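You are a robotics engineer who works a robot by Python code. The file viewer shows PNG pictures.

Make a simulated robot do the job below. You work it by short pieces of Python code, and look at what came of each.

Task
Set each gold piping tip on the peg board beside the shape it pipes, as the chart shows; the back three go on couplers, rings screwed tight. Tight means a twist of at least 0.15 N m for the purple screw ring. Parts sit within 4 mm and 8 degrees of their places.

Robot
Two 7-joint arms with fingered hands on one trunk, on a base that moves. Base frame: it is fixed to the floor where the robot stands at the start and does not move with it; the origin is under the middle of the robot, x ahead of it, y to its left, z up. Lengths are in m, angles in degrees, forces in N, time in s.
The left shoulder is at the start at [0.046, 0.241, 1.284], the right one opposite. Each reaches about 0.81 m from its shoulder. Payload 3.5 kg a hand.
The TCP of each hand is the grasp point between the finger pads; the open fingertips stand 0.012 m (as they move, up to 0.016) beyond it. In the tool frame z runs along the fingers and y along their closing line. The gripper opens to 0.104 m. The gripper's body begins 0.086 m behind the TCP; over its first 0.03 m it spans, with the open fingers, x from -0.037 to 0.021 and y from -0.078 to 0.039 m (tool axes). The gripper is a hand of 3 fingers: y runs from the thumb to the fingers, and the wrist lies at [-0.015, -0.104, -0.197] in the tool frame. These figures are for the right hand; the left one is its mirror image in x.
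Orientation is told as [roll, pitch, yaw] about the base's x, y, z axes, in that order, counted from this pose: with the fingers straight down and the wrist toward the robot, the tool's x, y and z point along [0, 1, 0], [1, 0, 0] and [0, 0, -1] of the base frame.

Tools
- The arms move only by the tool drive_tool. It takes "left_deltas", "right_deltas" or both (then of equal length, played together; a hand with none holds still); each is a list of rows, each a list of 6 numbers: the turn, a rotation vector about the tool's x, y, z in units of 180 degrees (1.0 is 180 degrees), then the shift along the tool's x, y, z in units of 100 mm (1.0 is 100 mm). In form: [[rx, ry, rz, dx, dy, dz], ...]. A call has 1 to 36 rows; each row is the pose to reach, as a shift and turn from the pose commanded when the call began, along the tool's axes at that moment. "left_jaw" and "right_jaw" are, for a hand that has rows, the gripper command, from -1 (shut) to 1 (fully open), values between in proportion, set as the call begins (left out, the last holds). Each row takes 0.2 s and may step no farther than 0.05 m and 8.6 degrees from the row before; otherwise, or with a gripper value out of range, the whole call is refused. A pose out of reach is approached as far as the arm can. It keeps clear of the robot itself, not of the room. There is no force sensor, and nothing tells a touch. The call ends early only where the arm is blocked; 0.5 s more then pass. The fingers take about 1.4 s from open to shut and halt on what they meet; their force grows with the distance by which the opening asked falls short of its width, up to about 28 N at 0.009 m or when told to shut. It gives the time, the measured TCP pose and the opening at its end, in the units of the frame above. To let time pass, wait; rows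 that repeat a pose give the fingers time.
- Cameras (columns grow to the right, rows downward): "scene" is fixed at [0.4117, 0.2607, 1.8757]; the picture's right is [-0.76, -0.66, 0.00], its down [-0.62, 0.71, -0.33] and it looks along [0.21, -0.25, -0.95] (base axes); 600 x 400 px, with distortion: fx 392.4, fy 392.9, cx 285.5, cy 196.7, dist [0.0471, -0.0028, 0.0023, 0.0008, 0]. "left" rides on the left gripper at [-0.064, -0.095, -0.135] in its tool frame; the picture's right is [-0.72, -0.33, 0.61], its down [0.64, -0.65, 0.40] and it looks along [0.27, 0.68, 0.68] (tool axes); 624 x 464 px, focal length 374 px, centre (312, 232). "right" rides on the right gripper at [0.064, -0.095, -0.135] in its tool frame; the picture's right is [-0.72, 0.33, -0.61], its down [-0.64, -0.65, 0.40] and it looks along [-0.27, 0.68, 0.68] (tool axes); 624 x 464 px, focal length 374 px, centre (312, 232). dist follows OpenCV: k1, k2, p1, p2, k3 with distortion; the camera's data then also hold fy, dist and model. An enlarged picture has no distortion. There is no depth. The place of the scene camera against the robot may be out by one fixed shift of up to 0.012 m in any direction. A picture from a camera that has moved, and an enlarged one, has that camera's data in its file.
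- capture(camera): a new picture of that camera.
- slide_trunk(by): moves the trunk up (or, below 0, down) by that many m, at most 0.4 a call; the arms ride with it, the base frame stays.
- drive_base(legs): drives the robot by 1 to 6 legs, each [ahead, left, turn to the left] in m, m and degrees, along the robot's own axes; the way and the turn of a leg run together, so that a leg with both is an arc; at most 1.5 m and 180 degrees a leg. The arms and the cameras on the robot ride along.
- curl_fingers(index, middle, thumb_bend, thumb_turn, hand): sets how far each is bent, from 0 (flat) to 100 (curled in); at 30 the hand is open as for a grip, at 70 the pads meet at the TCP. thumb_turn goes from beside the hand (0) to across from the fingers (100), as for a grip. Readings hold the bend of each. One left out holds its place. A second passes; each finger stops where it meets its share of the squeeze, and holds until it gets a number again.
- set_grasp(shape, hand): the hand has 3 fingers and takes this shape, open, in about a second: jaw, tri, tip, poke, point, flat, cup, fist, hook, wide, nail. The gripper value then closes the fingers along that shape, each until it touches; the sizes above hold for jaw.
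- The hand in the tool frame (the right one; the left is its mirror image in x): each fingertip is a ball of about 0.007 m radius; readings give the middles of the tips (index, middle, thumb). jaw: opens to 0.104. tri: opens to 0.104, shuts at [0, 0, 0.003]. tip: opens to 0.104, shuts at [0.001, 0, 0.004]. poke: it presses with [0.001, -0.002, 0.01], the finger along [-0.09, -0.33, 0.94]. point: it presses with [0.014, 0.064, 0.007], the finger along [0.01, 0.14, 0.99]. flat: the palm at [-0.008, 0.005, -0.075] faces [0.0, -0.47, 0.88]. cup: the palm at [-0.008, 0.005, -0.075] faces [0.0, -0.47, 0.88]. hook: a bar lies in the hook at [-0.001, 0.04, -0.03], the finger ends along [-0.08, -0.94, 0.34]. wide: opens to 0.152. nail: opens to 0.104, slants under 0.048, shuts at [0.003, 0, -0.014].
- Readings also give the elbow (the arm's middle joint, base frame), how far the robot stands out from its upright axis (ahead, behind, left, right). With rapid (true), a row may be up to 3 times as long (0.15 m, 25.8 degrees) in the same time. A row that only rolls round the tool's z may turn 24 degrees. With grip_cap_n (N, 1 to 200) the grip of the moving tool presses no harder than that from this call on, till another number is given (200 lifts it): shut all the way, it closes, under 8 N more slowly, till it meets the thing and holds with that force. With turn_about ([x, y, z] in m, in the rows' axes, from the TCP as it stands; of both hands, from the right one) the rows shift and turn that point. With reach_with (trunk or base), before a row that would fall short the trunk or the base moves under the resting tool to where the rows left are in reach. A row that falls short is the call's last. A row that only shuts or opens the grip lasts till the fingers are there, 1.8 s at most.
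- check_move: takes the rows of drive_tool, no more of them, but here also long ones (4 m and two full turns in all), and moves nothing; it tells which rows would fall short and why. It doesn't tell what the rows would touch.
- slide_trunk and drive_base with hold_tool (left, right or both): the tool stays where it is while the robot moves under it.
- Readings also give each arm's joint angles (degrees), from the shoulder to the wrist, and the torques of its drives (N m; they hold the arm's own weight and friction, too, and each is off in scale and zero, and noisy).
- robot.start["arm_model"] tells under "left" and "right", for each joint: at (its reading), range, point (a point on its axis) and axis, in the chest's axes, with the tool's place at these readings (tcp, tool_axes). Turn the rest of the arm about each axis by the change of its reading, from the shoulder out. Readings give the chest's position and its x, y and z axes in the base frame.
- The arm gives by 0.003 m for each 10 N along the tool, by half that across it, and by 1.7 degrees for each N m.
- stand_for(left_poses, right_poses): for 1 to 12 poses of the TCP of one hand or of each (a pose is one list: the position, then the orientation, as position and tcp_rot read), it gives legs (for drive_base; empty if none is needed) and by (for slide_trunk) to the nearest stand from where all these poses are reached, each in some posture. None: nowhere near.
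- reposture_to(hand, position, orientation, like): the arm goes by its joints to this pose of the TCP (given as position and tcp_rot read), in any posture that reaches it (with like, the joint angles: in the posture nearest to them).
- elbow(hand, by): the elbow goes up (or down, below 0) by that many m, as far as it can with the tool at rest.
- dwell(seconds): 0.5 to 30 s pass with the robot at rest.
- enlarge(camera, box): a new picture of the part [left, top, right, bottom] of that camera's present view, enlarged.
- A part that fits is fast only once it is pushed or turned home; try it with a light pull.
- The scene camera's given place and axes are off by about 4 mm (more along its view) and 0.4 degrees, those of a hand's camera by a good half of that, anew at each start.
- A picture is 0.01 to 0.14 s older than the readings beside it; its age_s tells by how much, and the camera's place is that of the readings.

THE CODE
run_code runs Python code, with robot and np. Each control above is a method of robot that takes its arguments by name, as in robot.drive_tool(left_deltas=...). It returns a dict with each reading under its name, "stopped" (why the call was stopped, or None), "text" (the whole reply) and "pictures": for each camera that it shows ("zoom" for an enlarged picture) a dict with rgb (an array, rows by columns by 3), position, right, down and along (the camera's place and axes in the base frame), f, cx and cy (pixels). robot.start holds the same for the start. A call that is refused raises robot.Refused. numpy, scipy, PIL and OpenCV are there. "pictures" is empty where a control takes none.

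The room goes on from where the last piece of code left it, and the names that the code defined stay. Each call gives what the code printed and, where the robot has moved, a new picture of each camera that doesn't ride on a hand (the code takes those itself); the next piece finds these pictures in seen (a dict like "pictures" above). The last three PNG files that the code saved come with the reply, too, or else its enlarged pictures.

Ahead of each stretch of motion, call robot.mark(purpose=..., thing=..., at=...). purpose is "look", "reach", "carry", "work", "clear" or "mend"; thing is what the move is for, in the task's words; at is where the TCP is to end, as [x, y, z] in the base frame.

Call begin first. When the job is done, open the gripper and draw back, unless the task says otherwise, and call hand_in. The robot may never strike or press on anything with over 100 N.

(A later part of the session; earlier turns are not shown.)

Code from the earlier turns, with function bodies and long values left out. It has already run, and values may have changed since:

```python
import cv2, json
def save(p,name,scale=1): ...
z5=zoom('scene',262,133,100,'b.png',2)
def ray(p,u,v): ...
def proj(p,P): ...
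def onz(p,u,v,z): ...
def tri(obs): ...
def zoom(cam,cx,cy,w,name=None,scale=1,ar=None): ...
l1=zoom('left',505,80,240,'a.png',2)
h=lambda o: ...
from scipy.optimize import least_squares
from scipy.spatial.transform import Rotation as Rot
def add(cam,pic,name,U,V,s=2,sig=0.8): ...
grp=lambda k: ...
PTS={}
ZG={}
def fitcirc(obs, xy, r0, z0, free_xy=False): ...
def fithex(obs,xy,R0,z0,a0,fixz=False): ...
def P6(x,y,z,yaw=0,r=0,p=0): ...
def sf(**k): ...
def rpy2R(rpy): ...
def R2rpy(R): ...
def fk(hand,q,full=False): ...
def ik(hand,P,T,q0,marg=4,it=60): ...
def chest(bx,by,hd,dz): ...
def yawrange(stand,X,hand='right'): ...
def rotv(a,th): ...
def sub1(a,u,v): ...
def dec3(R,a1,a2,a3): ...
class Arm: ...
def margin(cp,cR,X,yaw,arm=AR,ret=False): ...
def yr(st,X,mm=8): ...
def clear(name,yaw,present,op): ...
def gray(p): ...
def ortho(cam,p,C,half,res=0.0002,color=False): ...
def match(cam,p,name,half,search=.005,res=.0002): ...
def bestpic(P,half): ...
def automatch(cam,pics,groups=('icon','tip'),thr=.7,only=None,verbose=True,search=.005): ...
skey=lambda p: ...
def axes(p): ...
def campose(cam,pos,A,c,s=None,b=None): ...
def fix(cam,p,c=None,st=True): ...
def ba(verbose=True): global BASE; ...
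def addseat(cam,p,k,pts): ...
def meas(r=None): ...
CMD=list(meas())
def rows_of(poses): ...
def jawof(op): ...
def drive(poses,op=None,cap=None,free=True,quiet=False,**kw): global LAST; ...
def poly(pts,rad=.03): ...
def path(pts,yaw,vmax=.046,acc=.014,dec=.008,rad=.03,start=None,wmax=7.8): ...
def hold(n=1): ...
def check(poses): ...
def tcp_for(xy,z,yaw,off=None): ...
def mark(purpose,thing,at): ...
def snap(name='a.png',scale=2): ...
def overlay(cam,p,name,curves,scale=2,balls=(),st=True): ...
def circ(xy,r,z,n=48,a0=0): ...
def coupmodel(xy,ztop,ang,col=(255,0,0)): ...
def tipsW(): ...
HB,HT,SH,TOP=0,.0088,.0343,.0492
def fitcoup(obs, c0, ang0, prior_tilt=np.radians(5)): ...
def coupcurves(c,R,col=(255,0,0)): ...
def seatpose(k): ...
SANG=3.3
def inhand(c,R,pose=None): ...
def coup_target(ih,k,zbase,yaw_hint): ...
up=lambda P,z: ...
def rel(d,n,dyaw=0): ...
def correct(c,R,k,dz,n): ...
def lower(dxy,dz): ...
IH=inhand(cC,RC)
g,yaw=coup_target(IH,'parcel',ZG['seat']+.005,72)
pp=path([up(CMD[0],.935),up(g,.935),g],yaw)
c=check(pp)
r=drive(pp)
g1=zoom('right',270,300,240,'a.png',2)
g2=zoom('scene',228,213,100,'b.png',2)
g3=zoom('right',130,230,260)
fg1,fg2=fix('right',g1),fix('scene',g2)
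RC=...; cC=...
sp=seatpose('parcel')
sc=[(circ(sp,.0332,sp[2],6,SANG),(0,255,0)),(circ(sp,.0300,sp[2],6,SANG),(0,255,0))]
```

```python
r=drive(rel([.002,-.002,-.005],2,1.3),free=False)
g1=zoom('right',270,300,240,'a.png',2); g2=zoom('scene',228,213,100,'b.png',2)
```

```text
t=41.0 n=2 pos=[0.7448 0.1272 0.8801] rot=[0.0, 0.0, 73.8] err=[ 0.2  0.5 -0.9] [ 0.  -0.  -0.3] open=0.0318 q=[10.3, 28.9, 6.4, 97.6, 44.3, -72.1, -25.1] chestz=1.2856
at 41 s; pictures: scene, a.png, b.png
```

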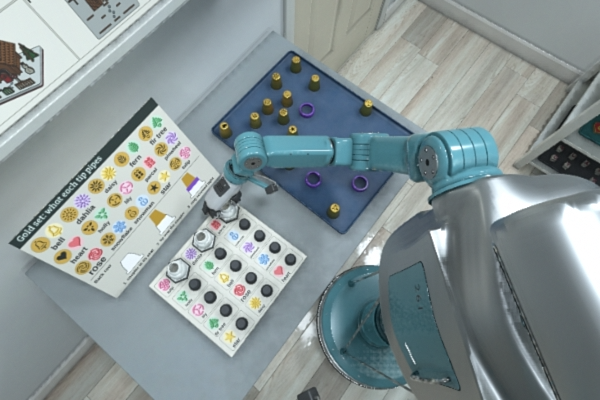

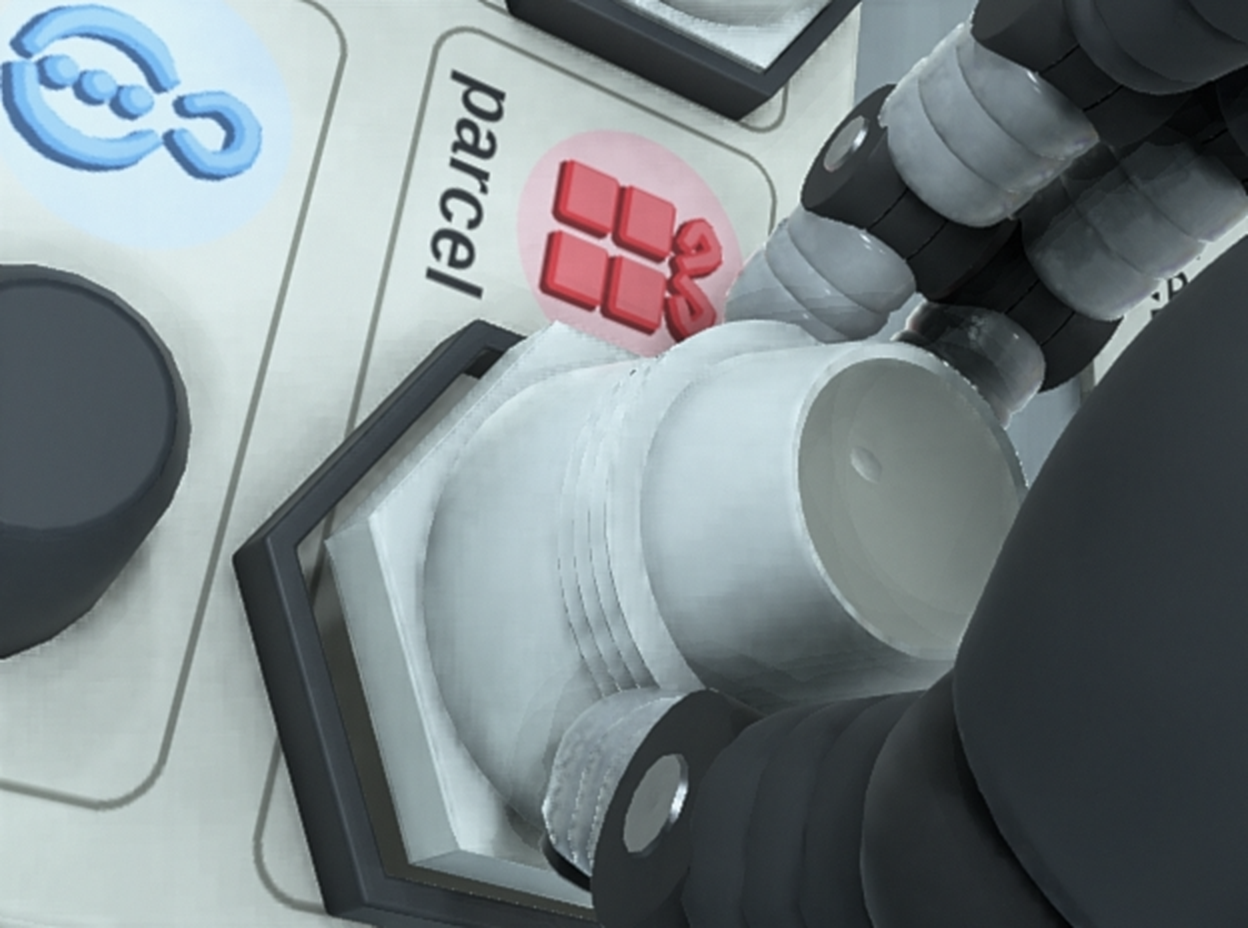

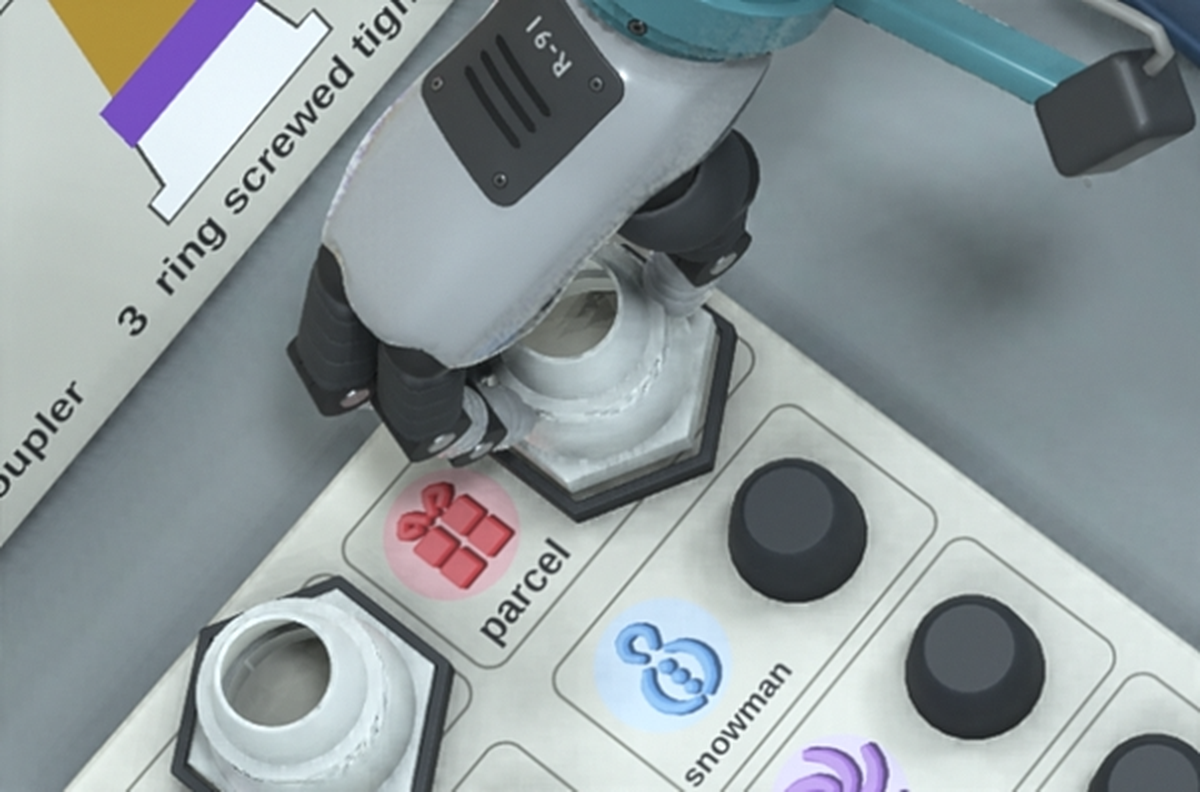

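```python
addseat('right',g1,'parcel',[(479,320),(266,537),(363,901)])
g3=zoom('right',130,230,260)
automatch('right',[g1,g3],('icon',),only=['icon:snowman','icon:pinwheel','icon:fern','icon:bell'],thr=.9)
ba(False)
fg1,fg2=fix('right',g1),fix('scene',g2)
cC,RC=fitcoup([(fg1,'c',HT,.0292,[(556,321),(367,517),(458,850)]),(fg1,'c',HB,.0292,[(326,541),(410,863)]),(fg1,'o',TOP,.012,[(798,465),(820,387),(885,357),(835,585),(935,647),(988,425)]),(fg2,'c',HB,.0292,[(575,499),(698,449)]),(fg2,'o',TOP,.012,[(562,358),(618,312),(602,343)])],[*seatpose('parcel')[:2],.854],3.3,np.radians(10))
sp=seatpose('parcel'); d=(cC-sp); print(sp,d*1e3)
assert np.abs(d[:2]).max()<.0013
r=drive(lower(-d[:2]*.8,-(d[2]+.009+.0015)),free=False); print(r['right_fingertips'],r['right_joint torques'])
g1=zoom('right',270,300,240,'a.png',2)
```

```text
right icon:pinwheel:0.98(0.9,-0.5) icon:snowman:0.98(1.1,-0.4)
base [0.7444 0.1255 0.8513] tilt [0.67 0.63] ang 3.74 rms mm 0.39
[0.7438 0.1252 0.8493] [0.5798 0.3409 2.0454]
t=42.2 n=5 pos=[0.7433 0.1289 0.8721] rot=[-0.1, -0.3, 74.0] err=[-0.9  2.4  3.6] [ 0.3 -0.2 -0.1] open=0.0323 q=[9.8, 27.7, 6.8, 96.5, 43.7, -70.9, -26.5] chestz=1.2856
[[0.0055, 0.0225, 0.0041], [-0.0116, 0.0206, 0.0041], [0.001, -0.0265, 0.0024]] [4.98, 6.08, 2.32, 1.78, -0.7, 0.31, -0.15]
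at 42 s; pictures: scene, a.png
```

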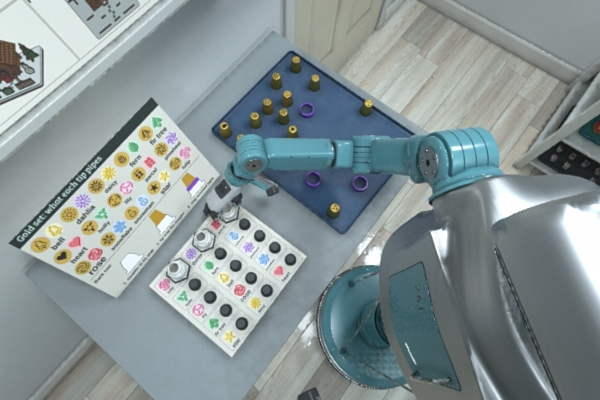

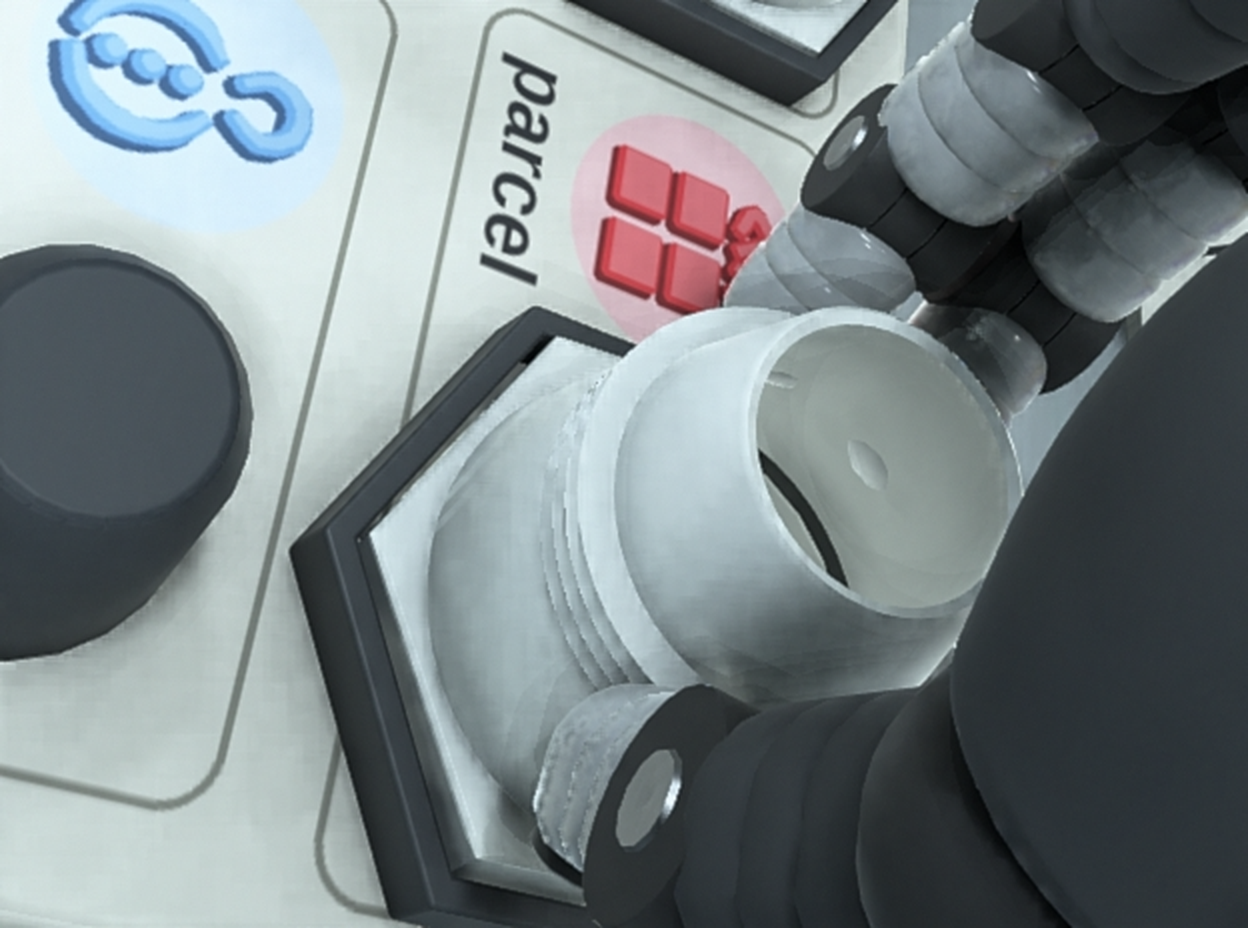

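```python
addseat('right',g1,'parcel',[(536,305),(327,527),(440,903)])
g3=zoom('right',130,230,260); g2=zoom('scene',228,213,100)
automatch('right',[g1,g3],('icon',),only=['icon:snowman','icon:pinwheel','icon:fern','icon:bell'],thr=.9)
ba(False)
fg1,fg2=fix('right',g1),fix('scene',g2)
cC,RC=fitcoup([(fg1,'c',HT,.0292,[(555,337),(369,534),(474,862)]),(fg1,'o',TOP,.012,[(756,410),(780,352),(845,323),(800,545),(920,608),(1005,480),(950,365)]),(fg1,'o',SH,.0204,[(577,480),(640,345),(735,308),(615,625)])],[*seatpose('parcel')[:2],.844],3.3,np.radians(15))
sp=seatpose('parcel'); d=(cC-sp); print(sp,d*1e3)
print((circ([0,0],.0292,0,6)@RC.T+cC-sp)*1e3)
sc=[(circ(sp,.0332,sp[2],6,SANG),(0,255,0)),(circ(sp,.0300,sp[2],6,SANG),(0,255,0))]
overlay('right',g1,'a.png',coupcurves(cC,RC)+sc); overlay('scene',g2,'b.png',coupcurves(cC,RC)+sc)
```

```text
right icon:pinwheel:0.98(-0.1,-0.2) icon:snowman:0.97(0.4,-0.2)
base [0.746  0.1253 0.8432] tilt [-2.66 -7.24] ang 2.56 rms mm 0.15
[0.7442 0.1252 0.8494] [ 1.7891  0.1247 -6.2378]
[[ 30.7312   1.5123  -2.6227]
 [ 15.2143  26.0507  -5.7417]
 [-13.7278  24.6632  -9.3569]
 [-27.153   -1.2629  -9.8529]
 [-11.636  -25.8013  -6.7339]
 [ 17.3061 -24.4138  -3.1187]]
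at 42 s; pictures: a.png, b.png
```

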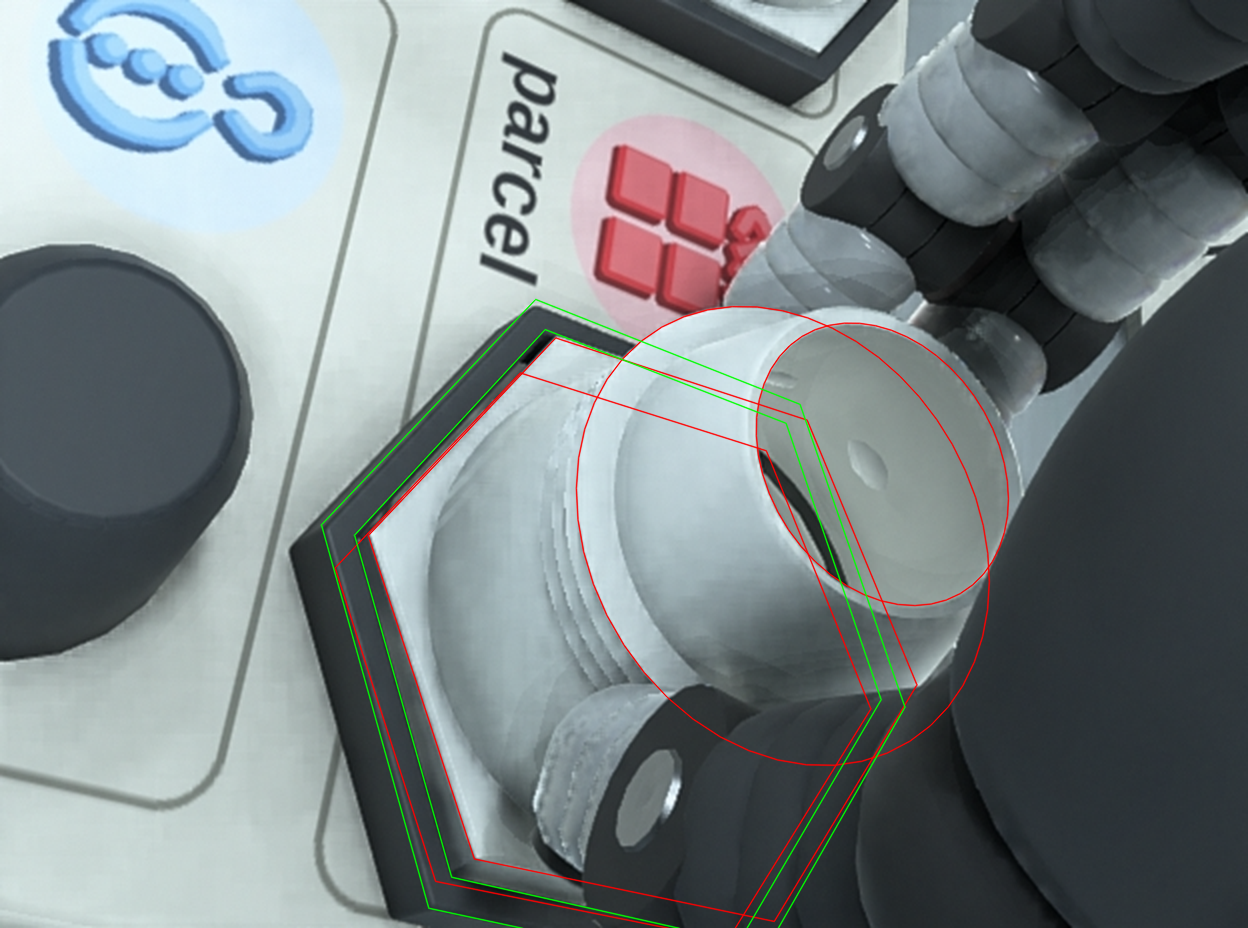

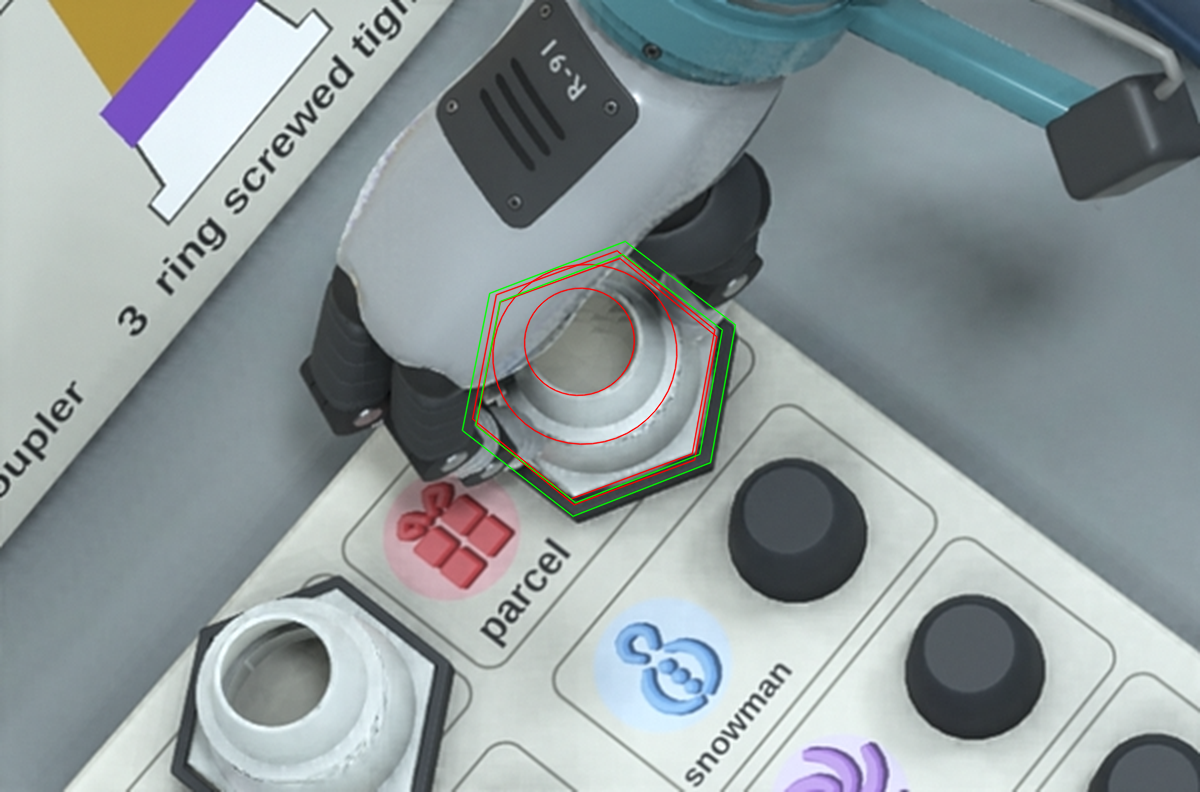

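```python
mark('mend','coupler',meas()[0])
Pm,Tm=meas(); e0=np.array([.0002,.0005,-.0005]); arm=Pm-cC
rv=np.radians([2.9,7.1,0.5]); pp=[]
for u,dd in ((0,[-.0007,0,.002]),(.35,[-.0013,0,.003]),(.7,[-.0017,0,.003]),(1,[-.0018,0,.0015])):
    D=Rot.from_rotvec(rv*u).as_matrix(); pp.append((Pm-e0+dd+D@arm-arm,D@CMD[1]))
r=drive(pp,free=False); print(r['right_fingertips'],r['right_joint torques'])
g1=zoom('right',270,300,240,'a.png',2); g2=zoom('scene',228,213,100,'b.png',2)
```

```text
t=43.3 n=4 pos=[0.7461 0.1288 0.8736] rot=[7.6, -1.0, 74.5] err=[ 1.2  1.9 -0.8] [ 0.1 -0.1 -0. ] open=0.0321 q=[12.4, 28.7, 9.0, 90.6, 52.7, -73.4, -29.6] chestz=1.2846
[[0.0055, 0.0225, 0.0041], [-0.0116, 0.0206, 0.0041], [-0.0008, -0.0261, 0.0035]] [8.73, 5.79, 2.71, 4.52, 0.61, 0.5, 0.02]
at 43 s; pictures: scene, a.png, b.png
```

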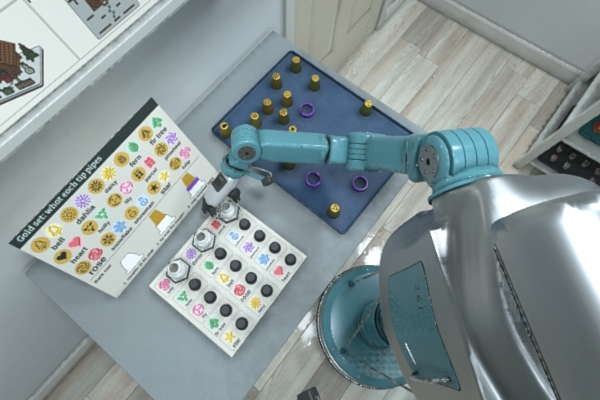

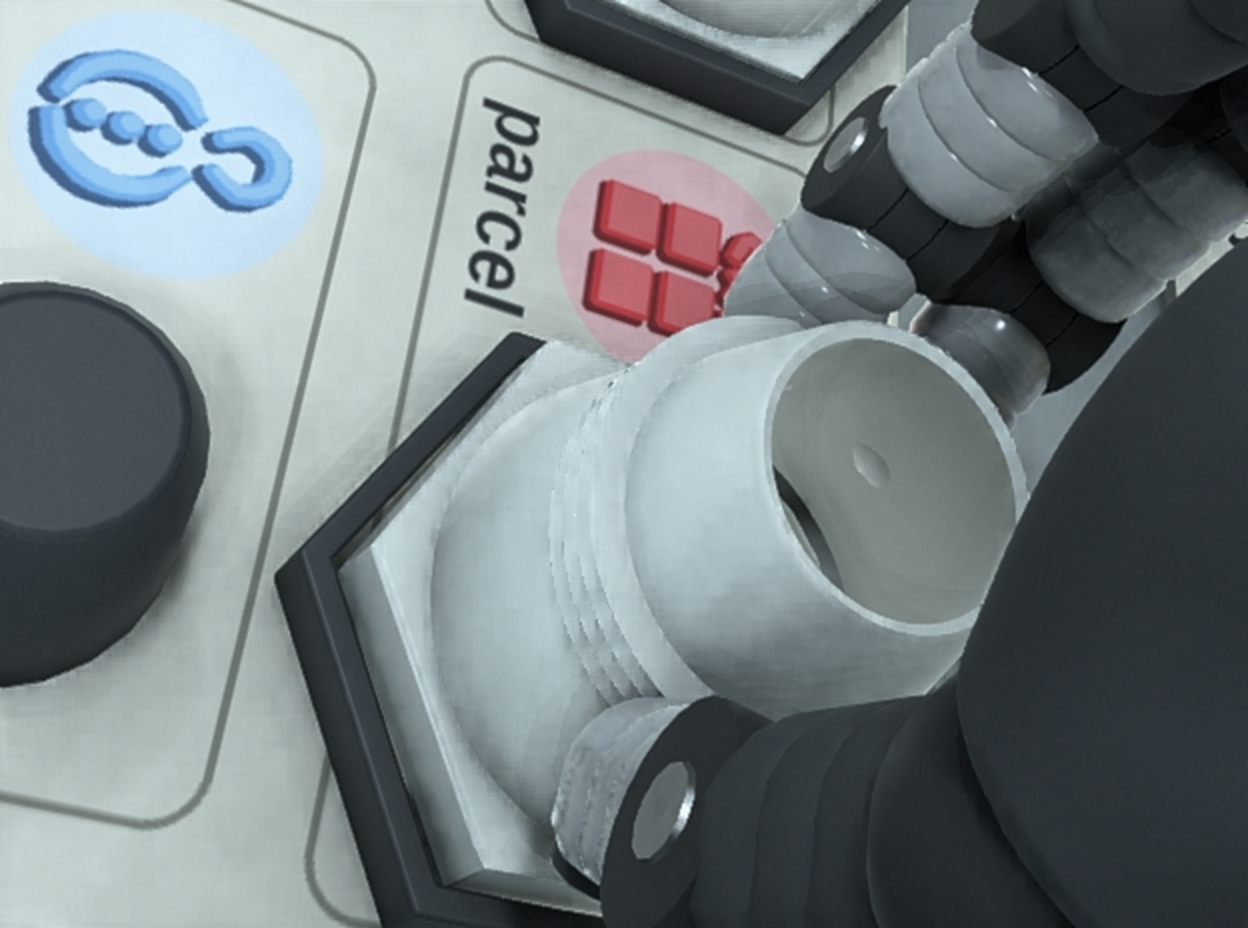

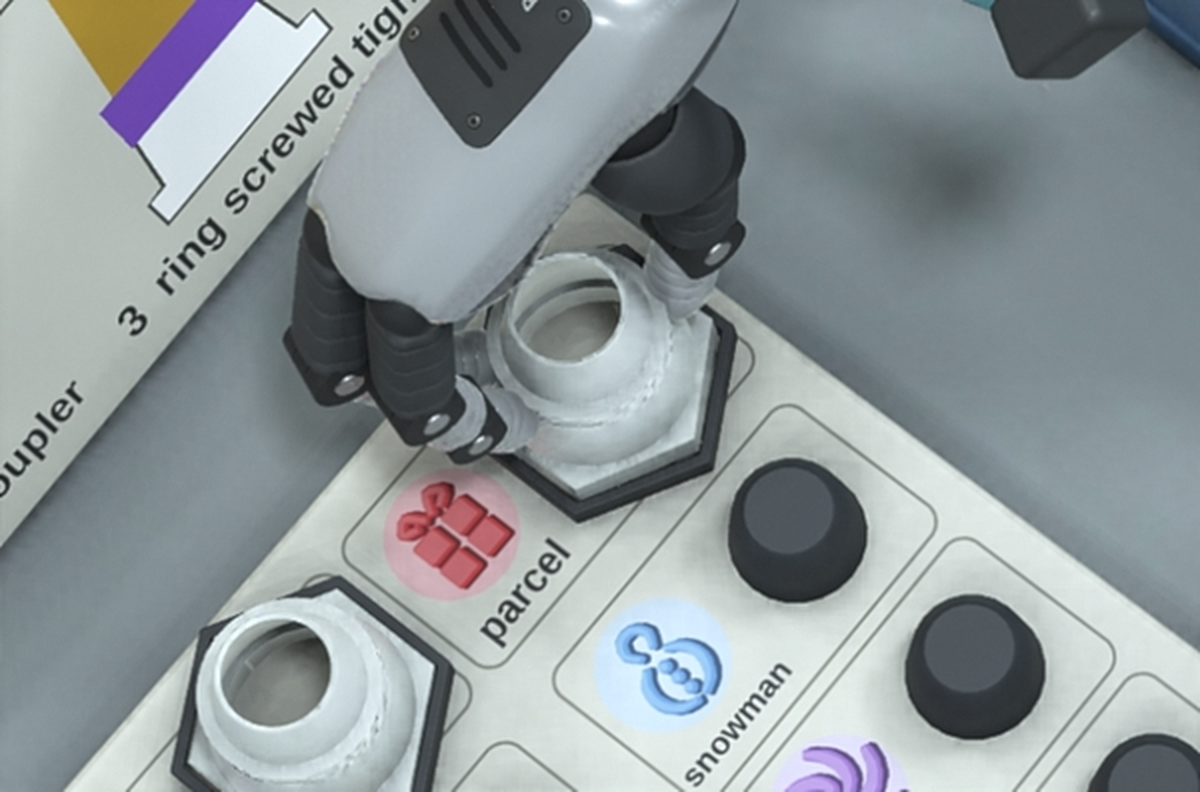

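```python
addseat('right',g1,'parcel',[(514,331),(306,552),(420,912)])
g3=zoom('right',130,230,260)
automatch('right',[g1,g3],('icon',),only=['icon:snowman','icon:pinwheel','icon:fern','icon:bell'],thr=.9)
ba(False)
fg1,fg2=fix('right',g1),fix('scene',g2)
cC,RC=fitcoup([(fg1,'c',HT,.0292,[(549,340),(372,542),(483,869)]),(fg1,'o',TOP,.012,[(771,430),(793,368),(858,338),(815,560),(930,623),(1015,500),(965,385)]),(fg1,'o',SH,.0204,[(645,355),(740,316)]),(fg2,'c',HT,.0292,[(577,490),(697,440)]),(fg2,'o',TOP,.012,[(566,361),(621,308),(567,257),(512,310)])],[*seatpose('parcel')[:2],.846],3.3,np.radians(15))
sp=seatpose('parcel'); d=(cC-sp); print(sp,d*1e3)
print((circ([0,0],.0292,0,6)@RC.T+cC-sp)*1e3)
sc=[(circ(sp,.0332,sp[2],6,SANG),(0,255,0)),(circ(sp,.0300,sp[2],6,SANG),(0,255,0))]
overlay('right',g1,'a.png',coupcurves(cC,RC)+sc); overlay('scene',g2,'b.png',coupcurves(cC,RC)+sc)
```

```text
right icon:pinwheel:0.97(0.1,-0.7) icon:snowman:0.97(0.2,-0.7) icon:snowman:0.97(0.2,-0.7)
base [0.7447 0.1252 0.8456] tilt [0.9  1.93] ang 5.13 rms mm 0.26
[0.7447 0.1252 0.8489] [ 0.0053  0.0217 -3.2557]
[[ 29.0725   2.6396  -4.1934]
 [ 12.2861  26.5136  -3.2532]
 [-16.7812  23.8958  -2.3155]
 [-29.062   -2.5961  -2.318 ]
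 [-12.2756 -26.4702  -3.2582]
 [ 16.7917 -23.8523  -4.1959]]
at 43 s; pictures: a.png, b.png
```

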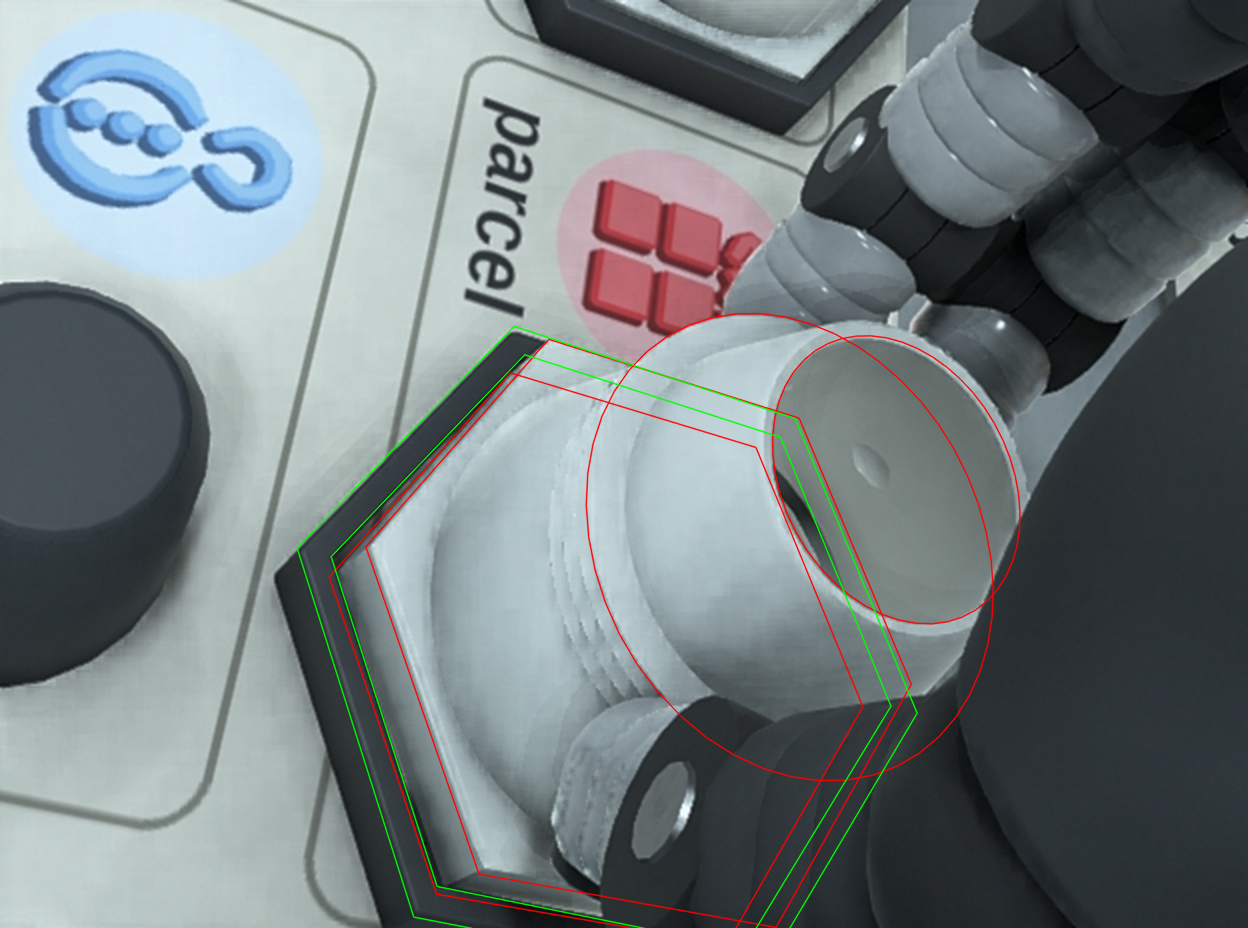

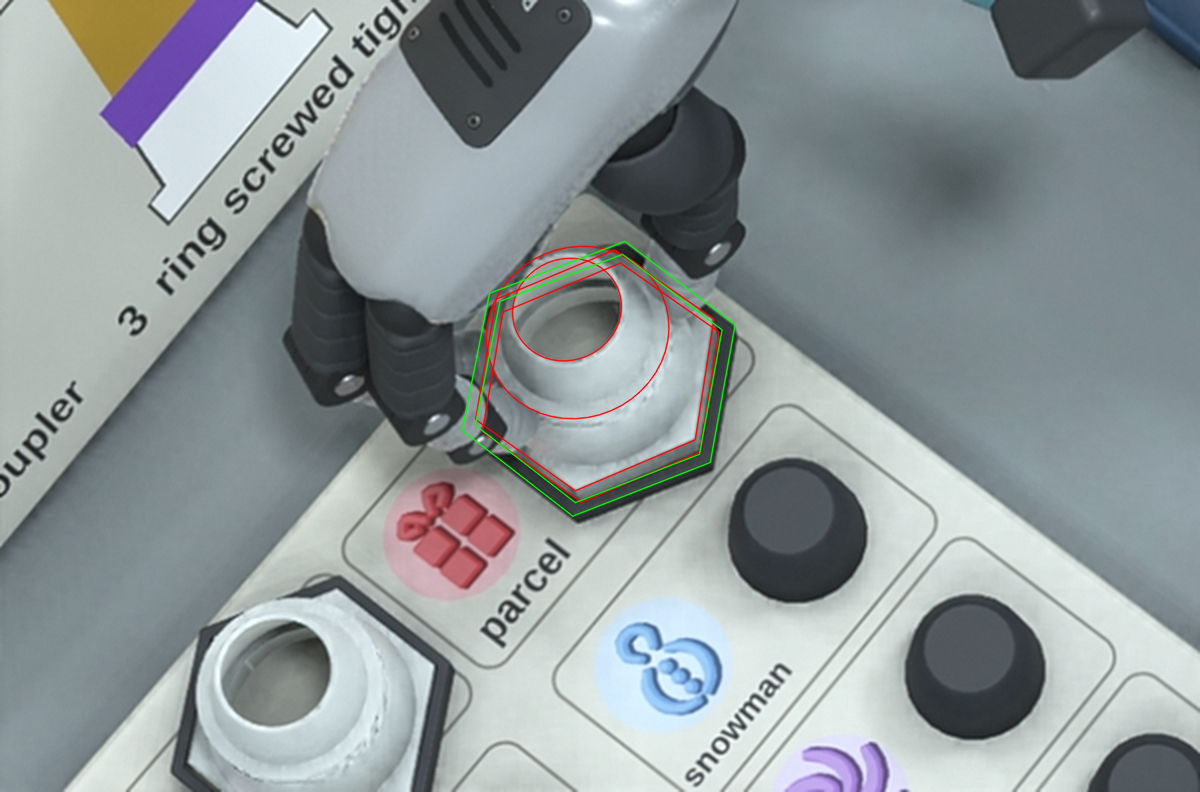

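```python
mark('carry','coupler',meas()[0]-[0,0,.006])
r=drive(rel([0,0,-.007],3,-1.0),free=False); print(r['right_fingertips'],r['right_joint torques'])
g1=zoom('right',270,300,240,'a.png',1.5); g2=zoom('scene',228,213,100,'b.png',1.5)
```

```text
t=44.3 n=3 pos=[0.745  0.1274 0.8684] rot=[7.5, -1.3, 73.6] err=[0.1 0.5 1. ] [ 0.4 -0.3  0.1] open=0.0322 q=[11.9, 28.2, 9.0, 90.3, 51.9, -72.3, -29.3] chestz=1.2846
[[0.0055, 0.0225, 0.0041], [-0.0116, 0.0206, 0.0041], [-0.0008, -0.0261, 0.0035]] [6.59, 5.3, 1.47, 2.97, 0.19, 0.16, 0.0]
at 44 s; pictures: scene, a.png, b.png
```

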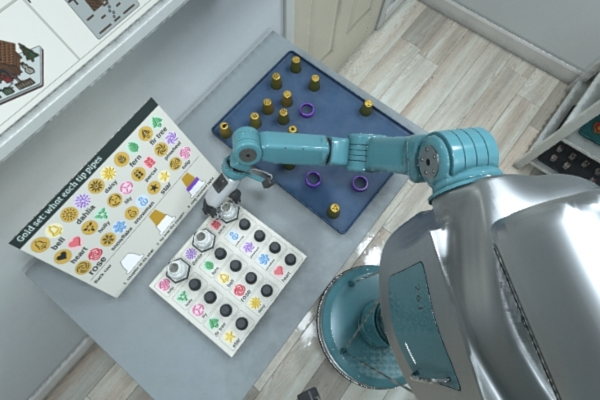

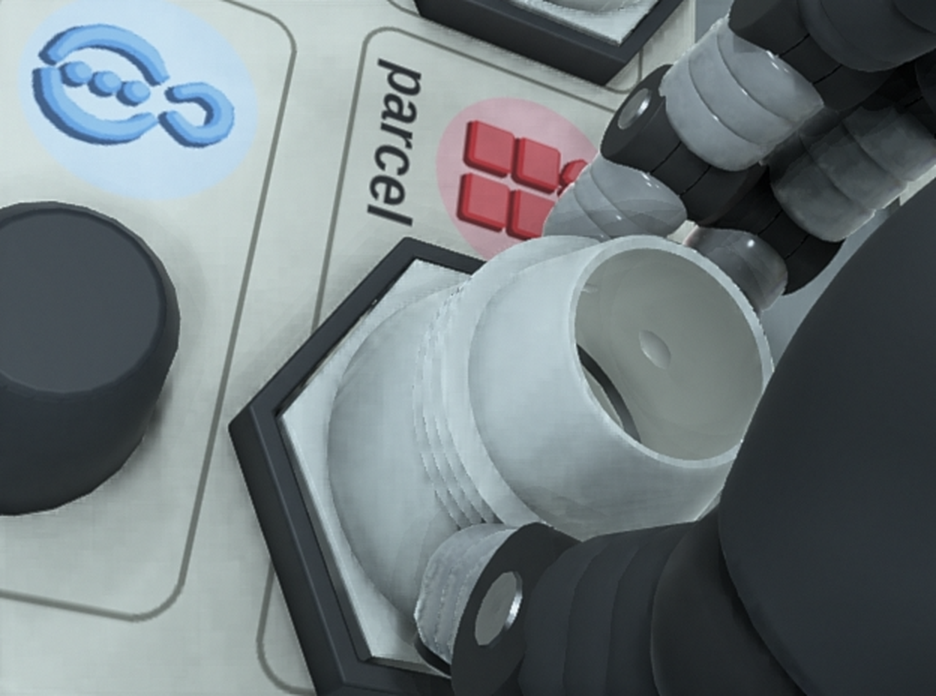

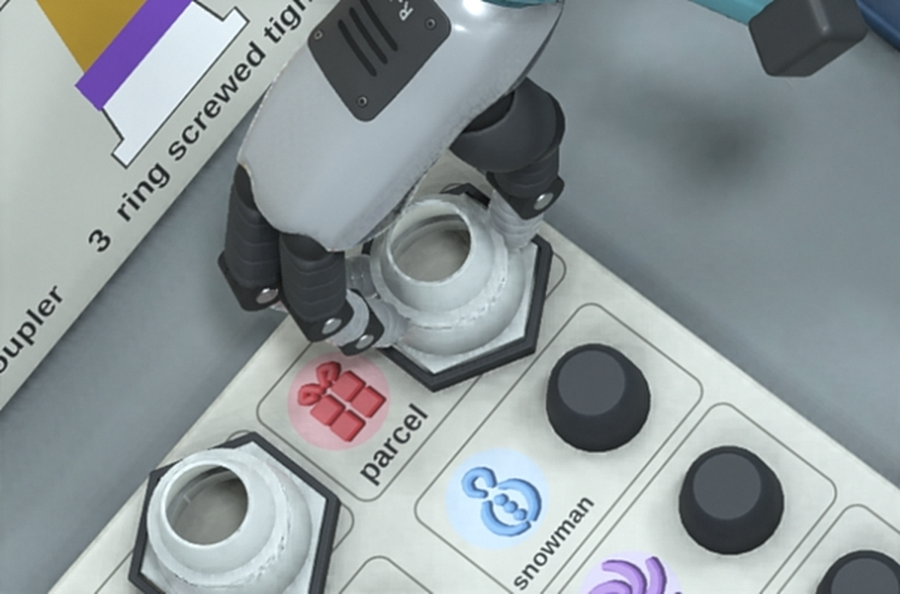

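```python
print('rim',tri([(fix('scene',z5),3/2,358/2),(fix('left',l1),3/2,430/2)]))
mark('clear','coupler',up(CMD[0],.935))
r=drive(hold(),op=.056,free=False)
OFF=np.array([-.0015,-.0025,0]); ZP=.8545
g=tcp_for(PTS['tip:tulip'],ZP,30)
pp=path([up(CMD[0],.935),up(g,.935),g],30); c=check(pp); print(len(pp),c); assert c.startswith('every')
mark('reach','tulip piping tip',g)
r=drive(pp); print(r['right_elbow'])
def tipcurves(c,R=np.eye(3),col=(255,0,0)): return [(circ([0,0],.0188,0)@R.T+c,col),(circ([0,0],.0118,.0438)@R.T+c,col)]
TH=.0445
g2=zoom('scene',205,240,140,'b.png',2)
q1=zoom('right',270,300,240)
overlay('right',q1,'c.png',tipcurves(PTS['tip:tulip']-[0,0,TH]),st=False)
```

```text
rim (array([ 0.9595, -0.0268,  0.8364]), [np.float64(0.001181972099877831), np.float64(0.0011819720998777893)])
t=45.6 n=1 pos=[0.7452 0.1272 0.8676] rot=[7.6, -1.0, 73.7] err=[0.3 0.3 0.2] [ 0.1 -0.1  0.2] open=0.0545 q=[11.9, 28.1, 8.9, 90.1, 51.9, -72.2, -29.5] chestz=1.2846
18 every row is in reach
right fingertips at the last pose, as now bent (base frame): [[0.685, -0.358, 0.85], [0.693, -0.373, 0.85], [0.626, -0.399, 0.851]]
t=49.7 n=18 pos=[ 0.6579 -0.3814  0.8545] rot=[-0.1, -0.1, 30.1] err=[ 1.  -0.8  0. ] [-0.  -0.1  0.1] open=0.0549 q=[-38.9, 8.9, 78.4, 94.2, 74.1, -69.2, -56.9] chestz=1.2852
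[0.3218, -0.3283, 1.0668]
at 50 s; pictures: scene, b.png, c.png
```

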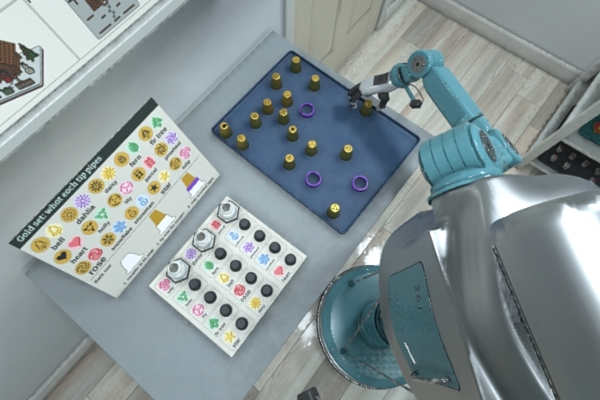

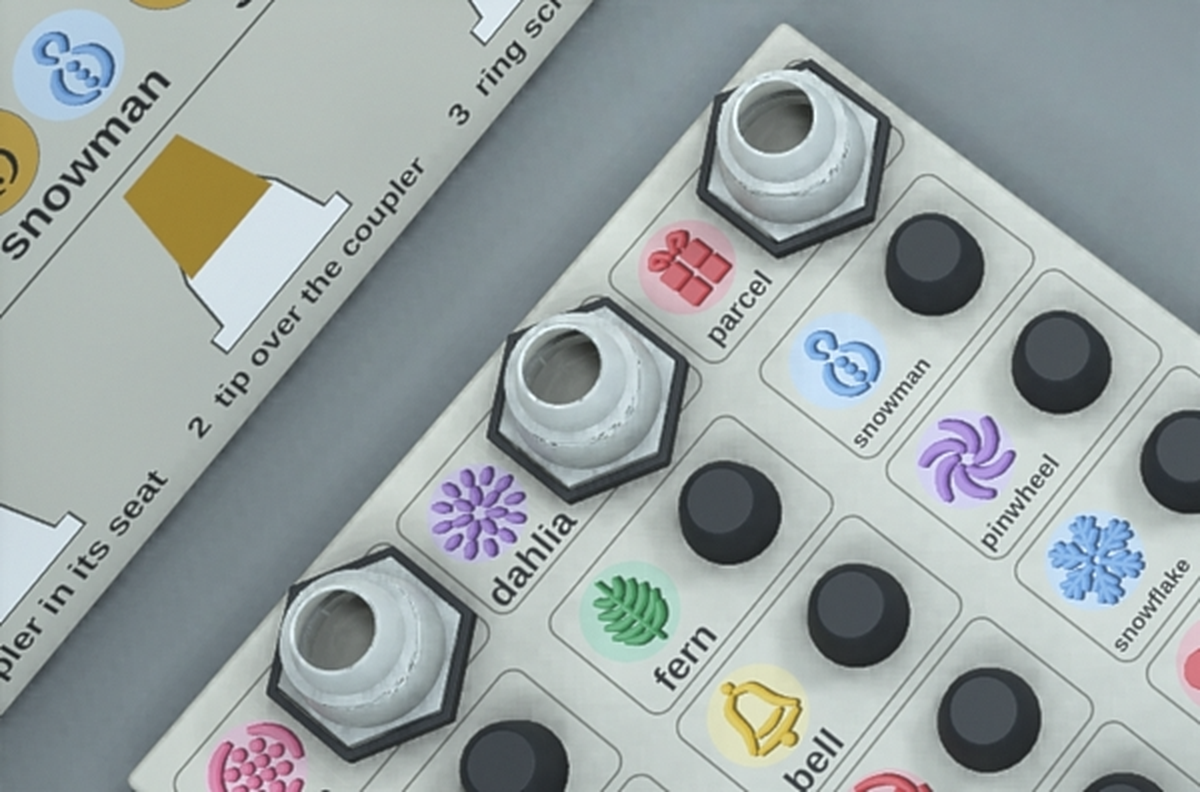

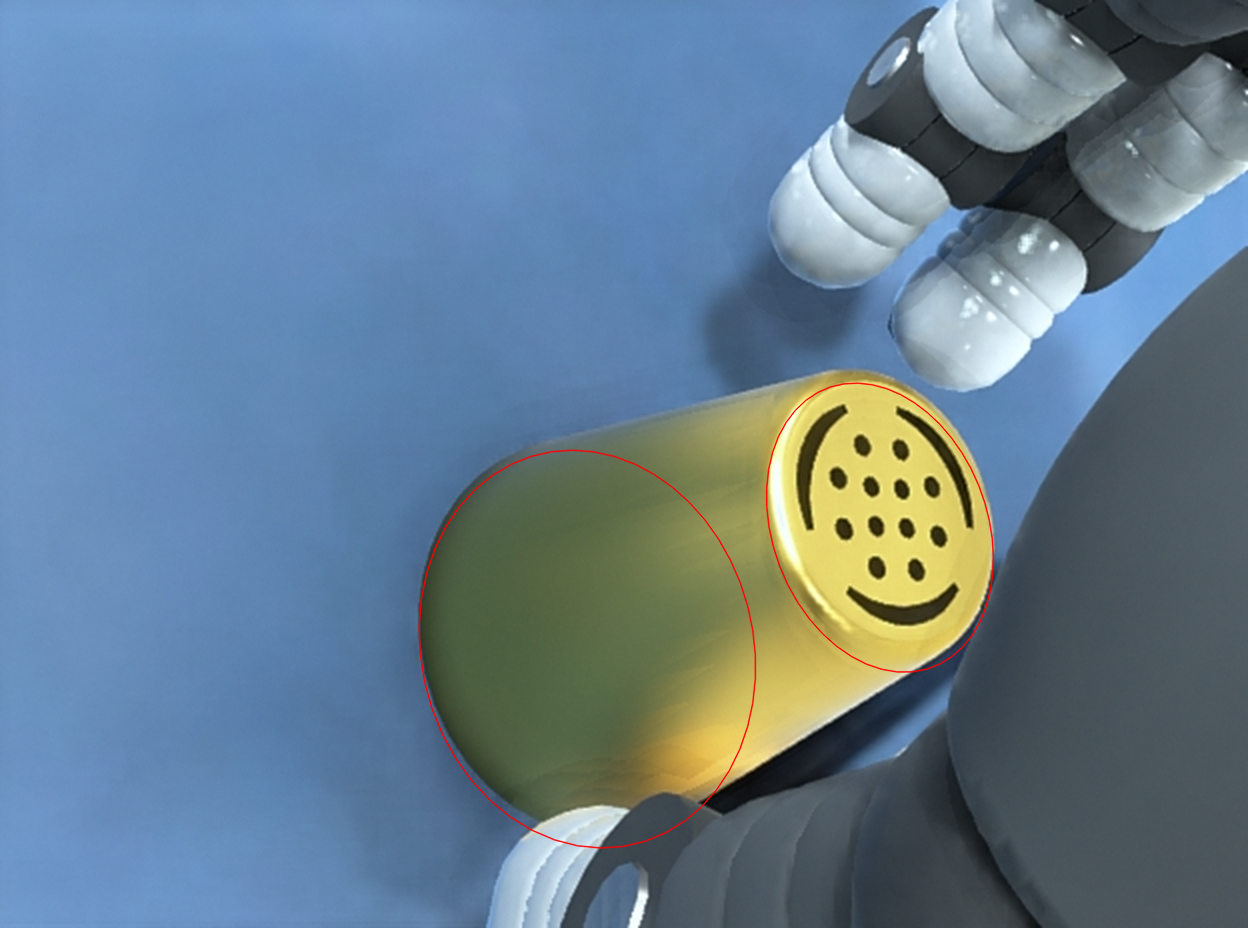

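```python
from scipy.spatial import ConvexHull
def hsv(p): return cv2.cvtColor(cv2.GaussianBlur(np.ascontiguousarray(p['rgb']),(0,0),.8).astype(np.float32)/255,cv2.COLOR_RGB2HSV)
def goldmask(p):
    H=hsv(p); m=((H[...,0]>15)&(H[...,0]<150)&(H[...,1]>.16)).astype(np.uint8)
    return cv2.morphologyEx(m,cv2.MORPH_OPEN,np.ones((3,3),np.uint8))
TM=np.r_[circ([0,0],.0188,0,72),circ([0,0],.0122,.0425,72),circ([0,0],.0112,.0442,72)]
def hulld(f,pts3,E):
    eq=ConvexHull(proj(f,pts3)).equations; return (E@eq[:,:2].T+eq[:,2]).max(1)
def edges(m):
    cs,_=cv2.findContours(m,cv2.RETR_EXTERNAL,cv2.CHAIN_APPROX_NONE)
    E=np.concatenate([c[:,0] for c in cs if len(c)>60]).astype(float)+.5
    return E[(E[:,0]>2)&(E[:,1]>2)&(E[:,0]<m.shape[1]-2)&(E[:,1]<m.shape[0]-2)][::3]
def fitshape(pics,model,maskf,c0,R0=np.eye(3),sz=.001,st=6,sxy=.004):
    data=[(fix(cam,p,st=False),edges(maskf(p))) for cam,p in pics]
    x=np.zeros(5)
    pose=lambda x:(np.array(c0)+x[:3],Rot.from_rotvec([x[3],x[4],0]).as_matrix()@R0)
    for gate in (.004,.002,.001,.0006):
        c,R=pose(x); sel=[]
        for f,E in data:
            k=np.linalg.norm(c-f['position'])/f['f']; sel.append((f,E[np.abs(hulld(f,model@R.T+c,E)+.5)*k<gate],k))
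        def res(x):
            c,R=pose(x)
            return np.r_[np.concatenate([(hulld(f,model@R.T+c,E)+.5)*k/.0006 for f,E,k in sel]),x[:2]/sxy,x[2]/sz,x[3:]/np.radians(st)]
        x=least_squares(res,x,x_scale=[1e-3]*3+[.03]*2,loss='soft_l1',f_scale=.7).x
    c,R=pose(x); r_=res(x)[:-5]*.6
    print('  fit c',c,'tilt',np.degrees(Rot.from_matrix(R).as_rotvec()[:2]).round(1),'n',[len(s[1]) for s in sel],'rms',np.sqrt((r_**2).mean()).round(2))
    return c,R
c0=PTS['tip:tulip']-[0,0,TH]
fitshape([('right',q1)],TM,goldmask,c0)
r=drive(hold(),op=0,cap=10,free=False); print(r['right_fingertips'])
g1=zoom('right',270,300,240)
cT,RT=fitshape([('right',g1)],TM,goldmask,c0); print(inhand(cT,RT)[0])
overlay('right',g1,'a.png',tipcurves(cT,RT),st=False)
g2s=zoom('scene',365,105,100); overlay('scene',g2s,'b.png',tipcurves(cT,RT))
```

```text
fit c [ 0.6566 -0.3835  0.8234] tilt [-0.9  6.8] n [207] rms 0.24
t=51.7 n=1 pos=[ 0.6577 -0.3815  0.8544] rot=[-0.1, -0.1, 30.1] err=[ 0.4 -0.6 -0.1] [-0.  -0.1  0.1] open=0.0223 q=[-38.9, 8.9, 78.4, 94.2, 74.1, -69.2, -56.9] chestz=1.2852
[[0.0052, 0.0174, 0.0044], [-0.011, 0.0168, 0.0045], [-0.0002, -0.0212, 0.0032]]
  fit c [ 0.6585 -0.3829  0.8223] tilt [-1.7  8.7] n [167] rms 0.24
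[-0.0015 -0.0001  0.0322]
at 52 s; pictures: scene, a.png, b.png
```

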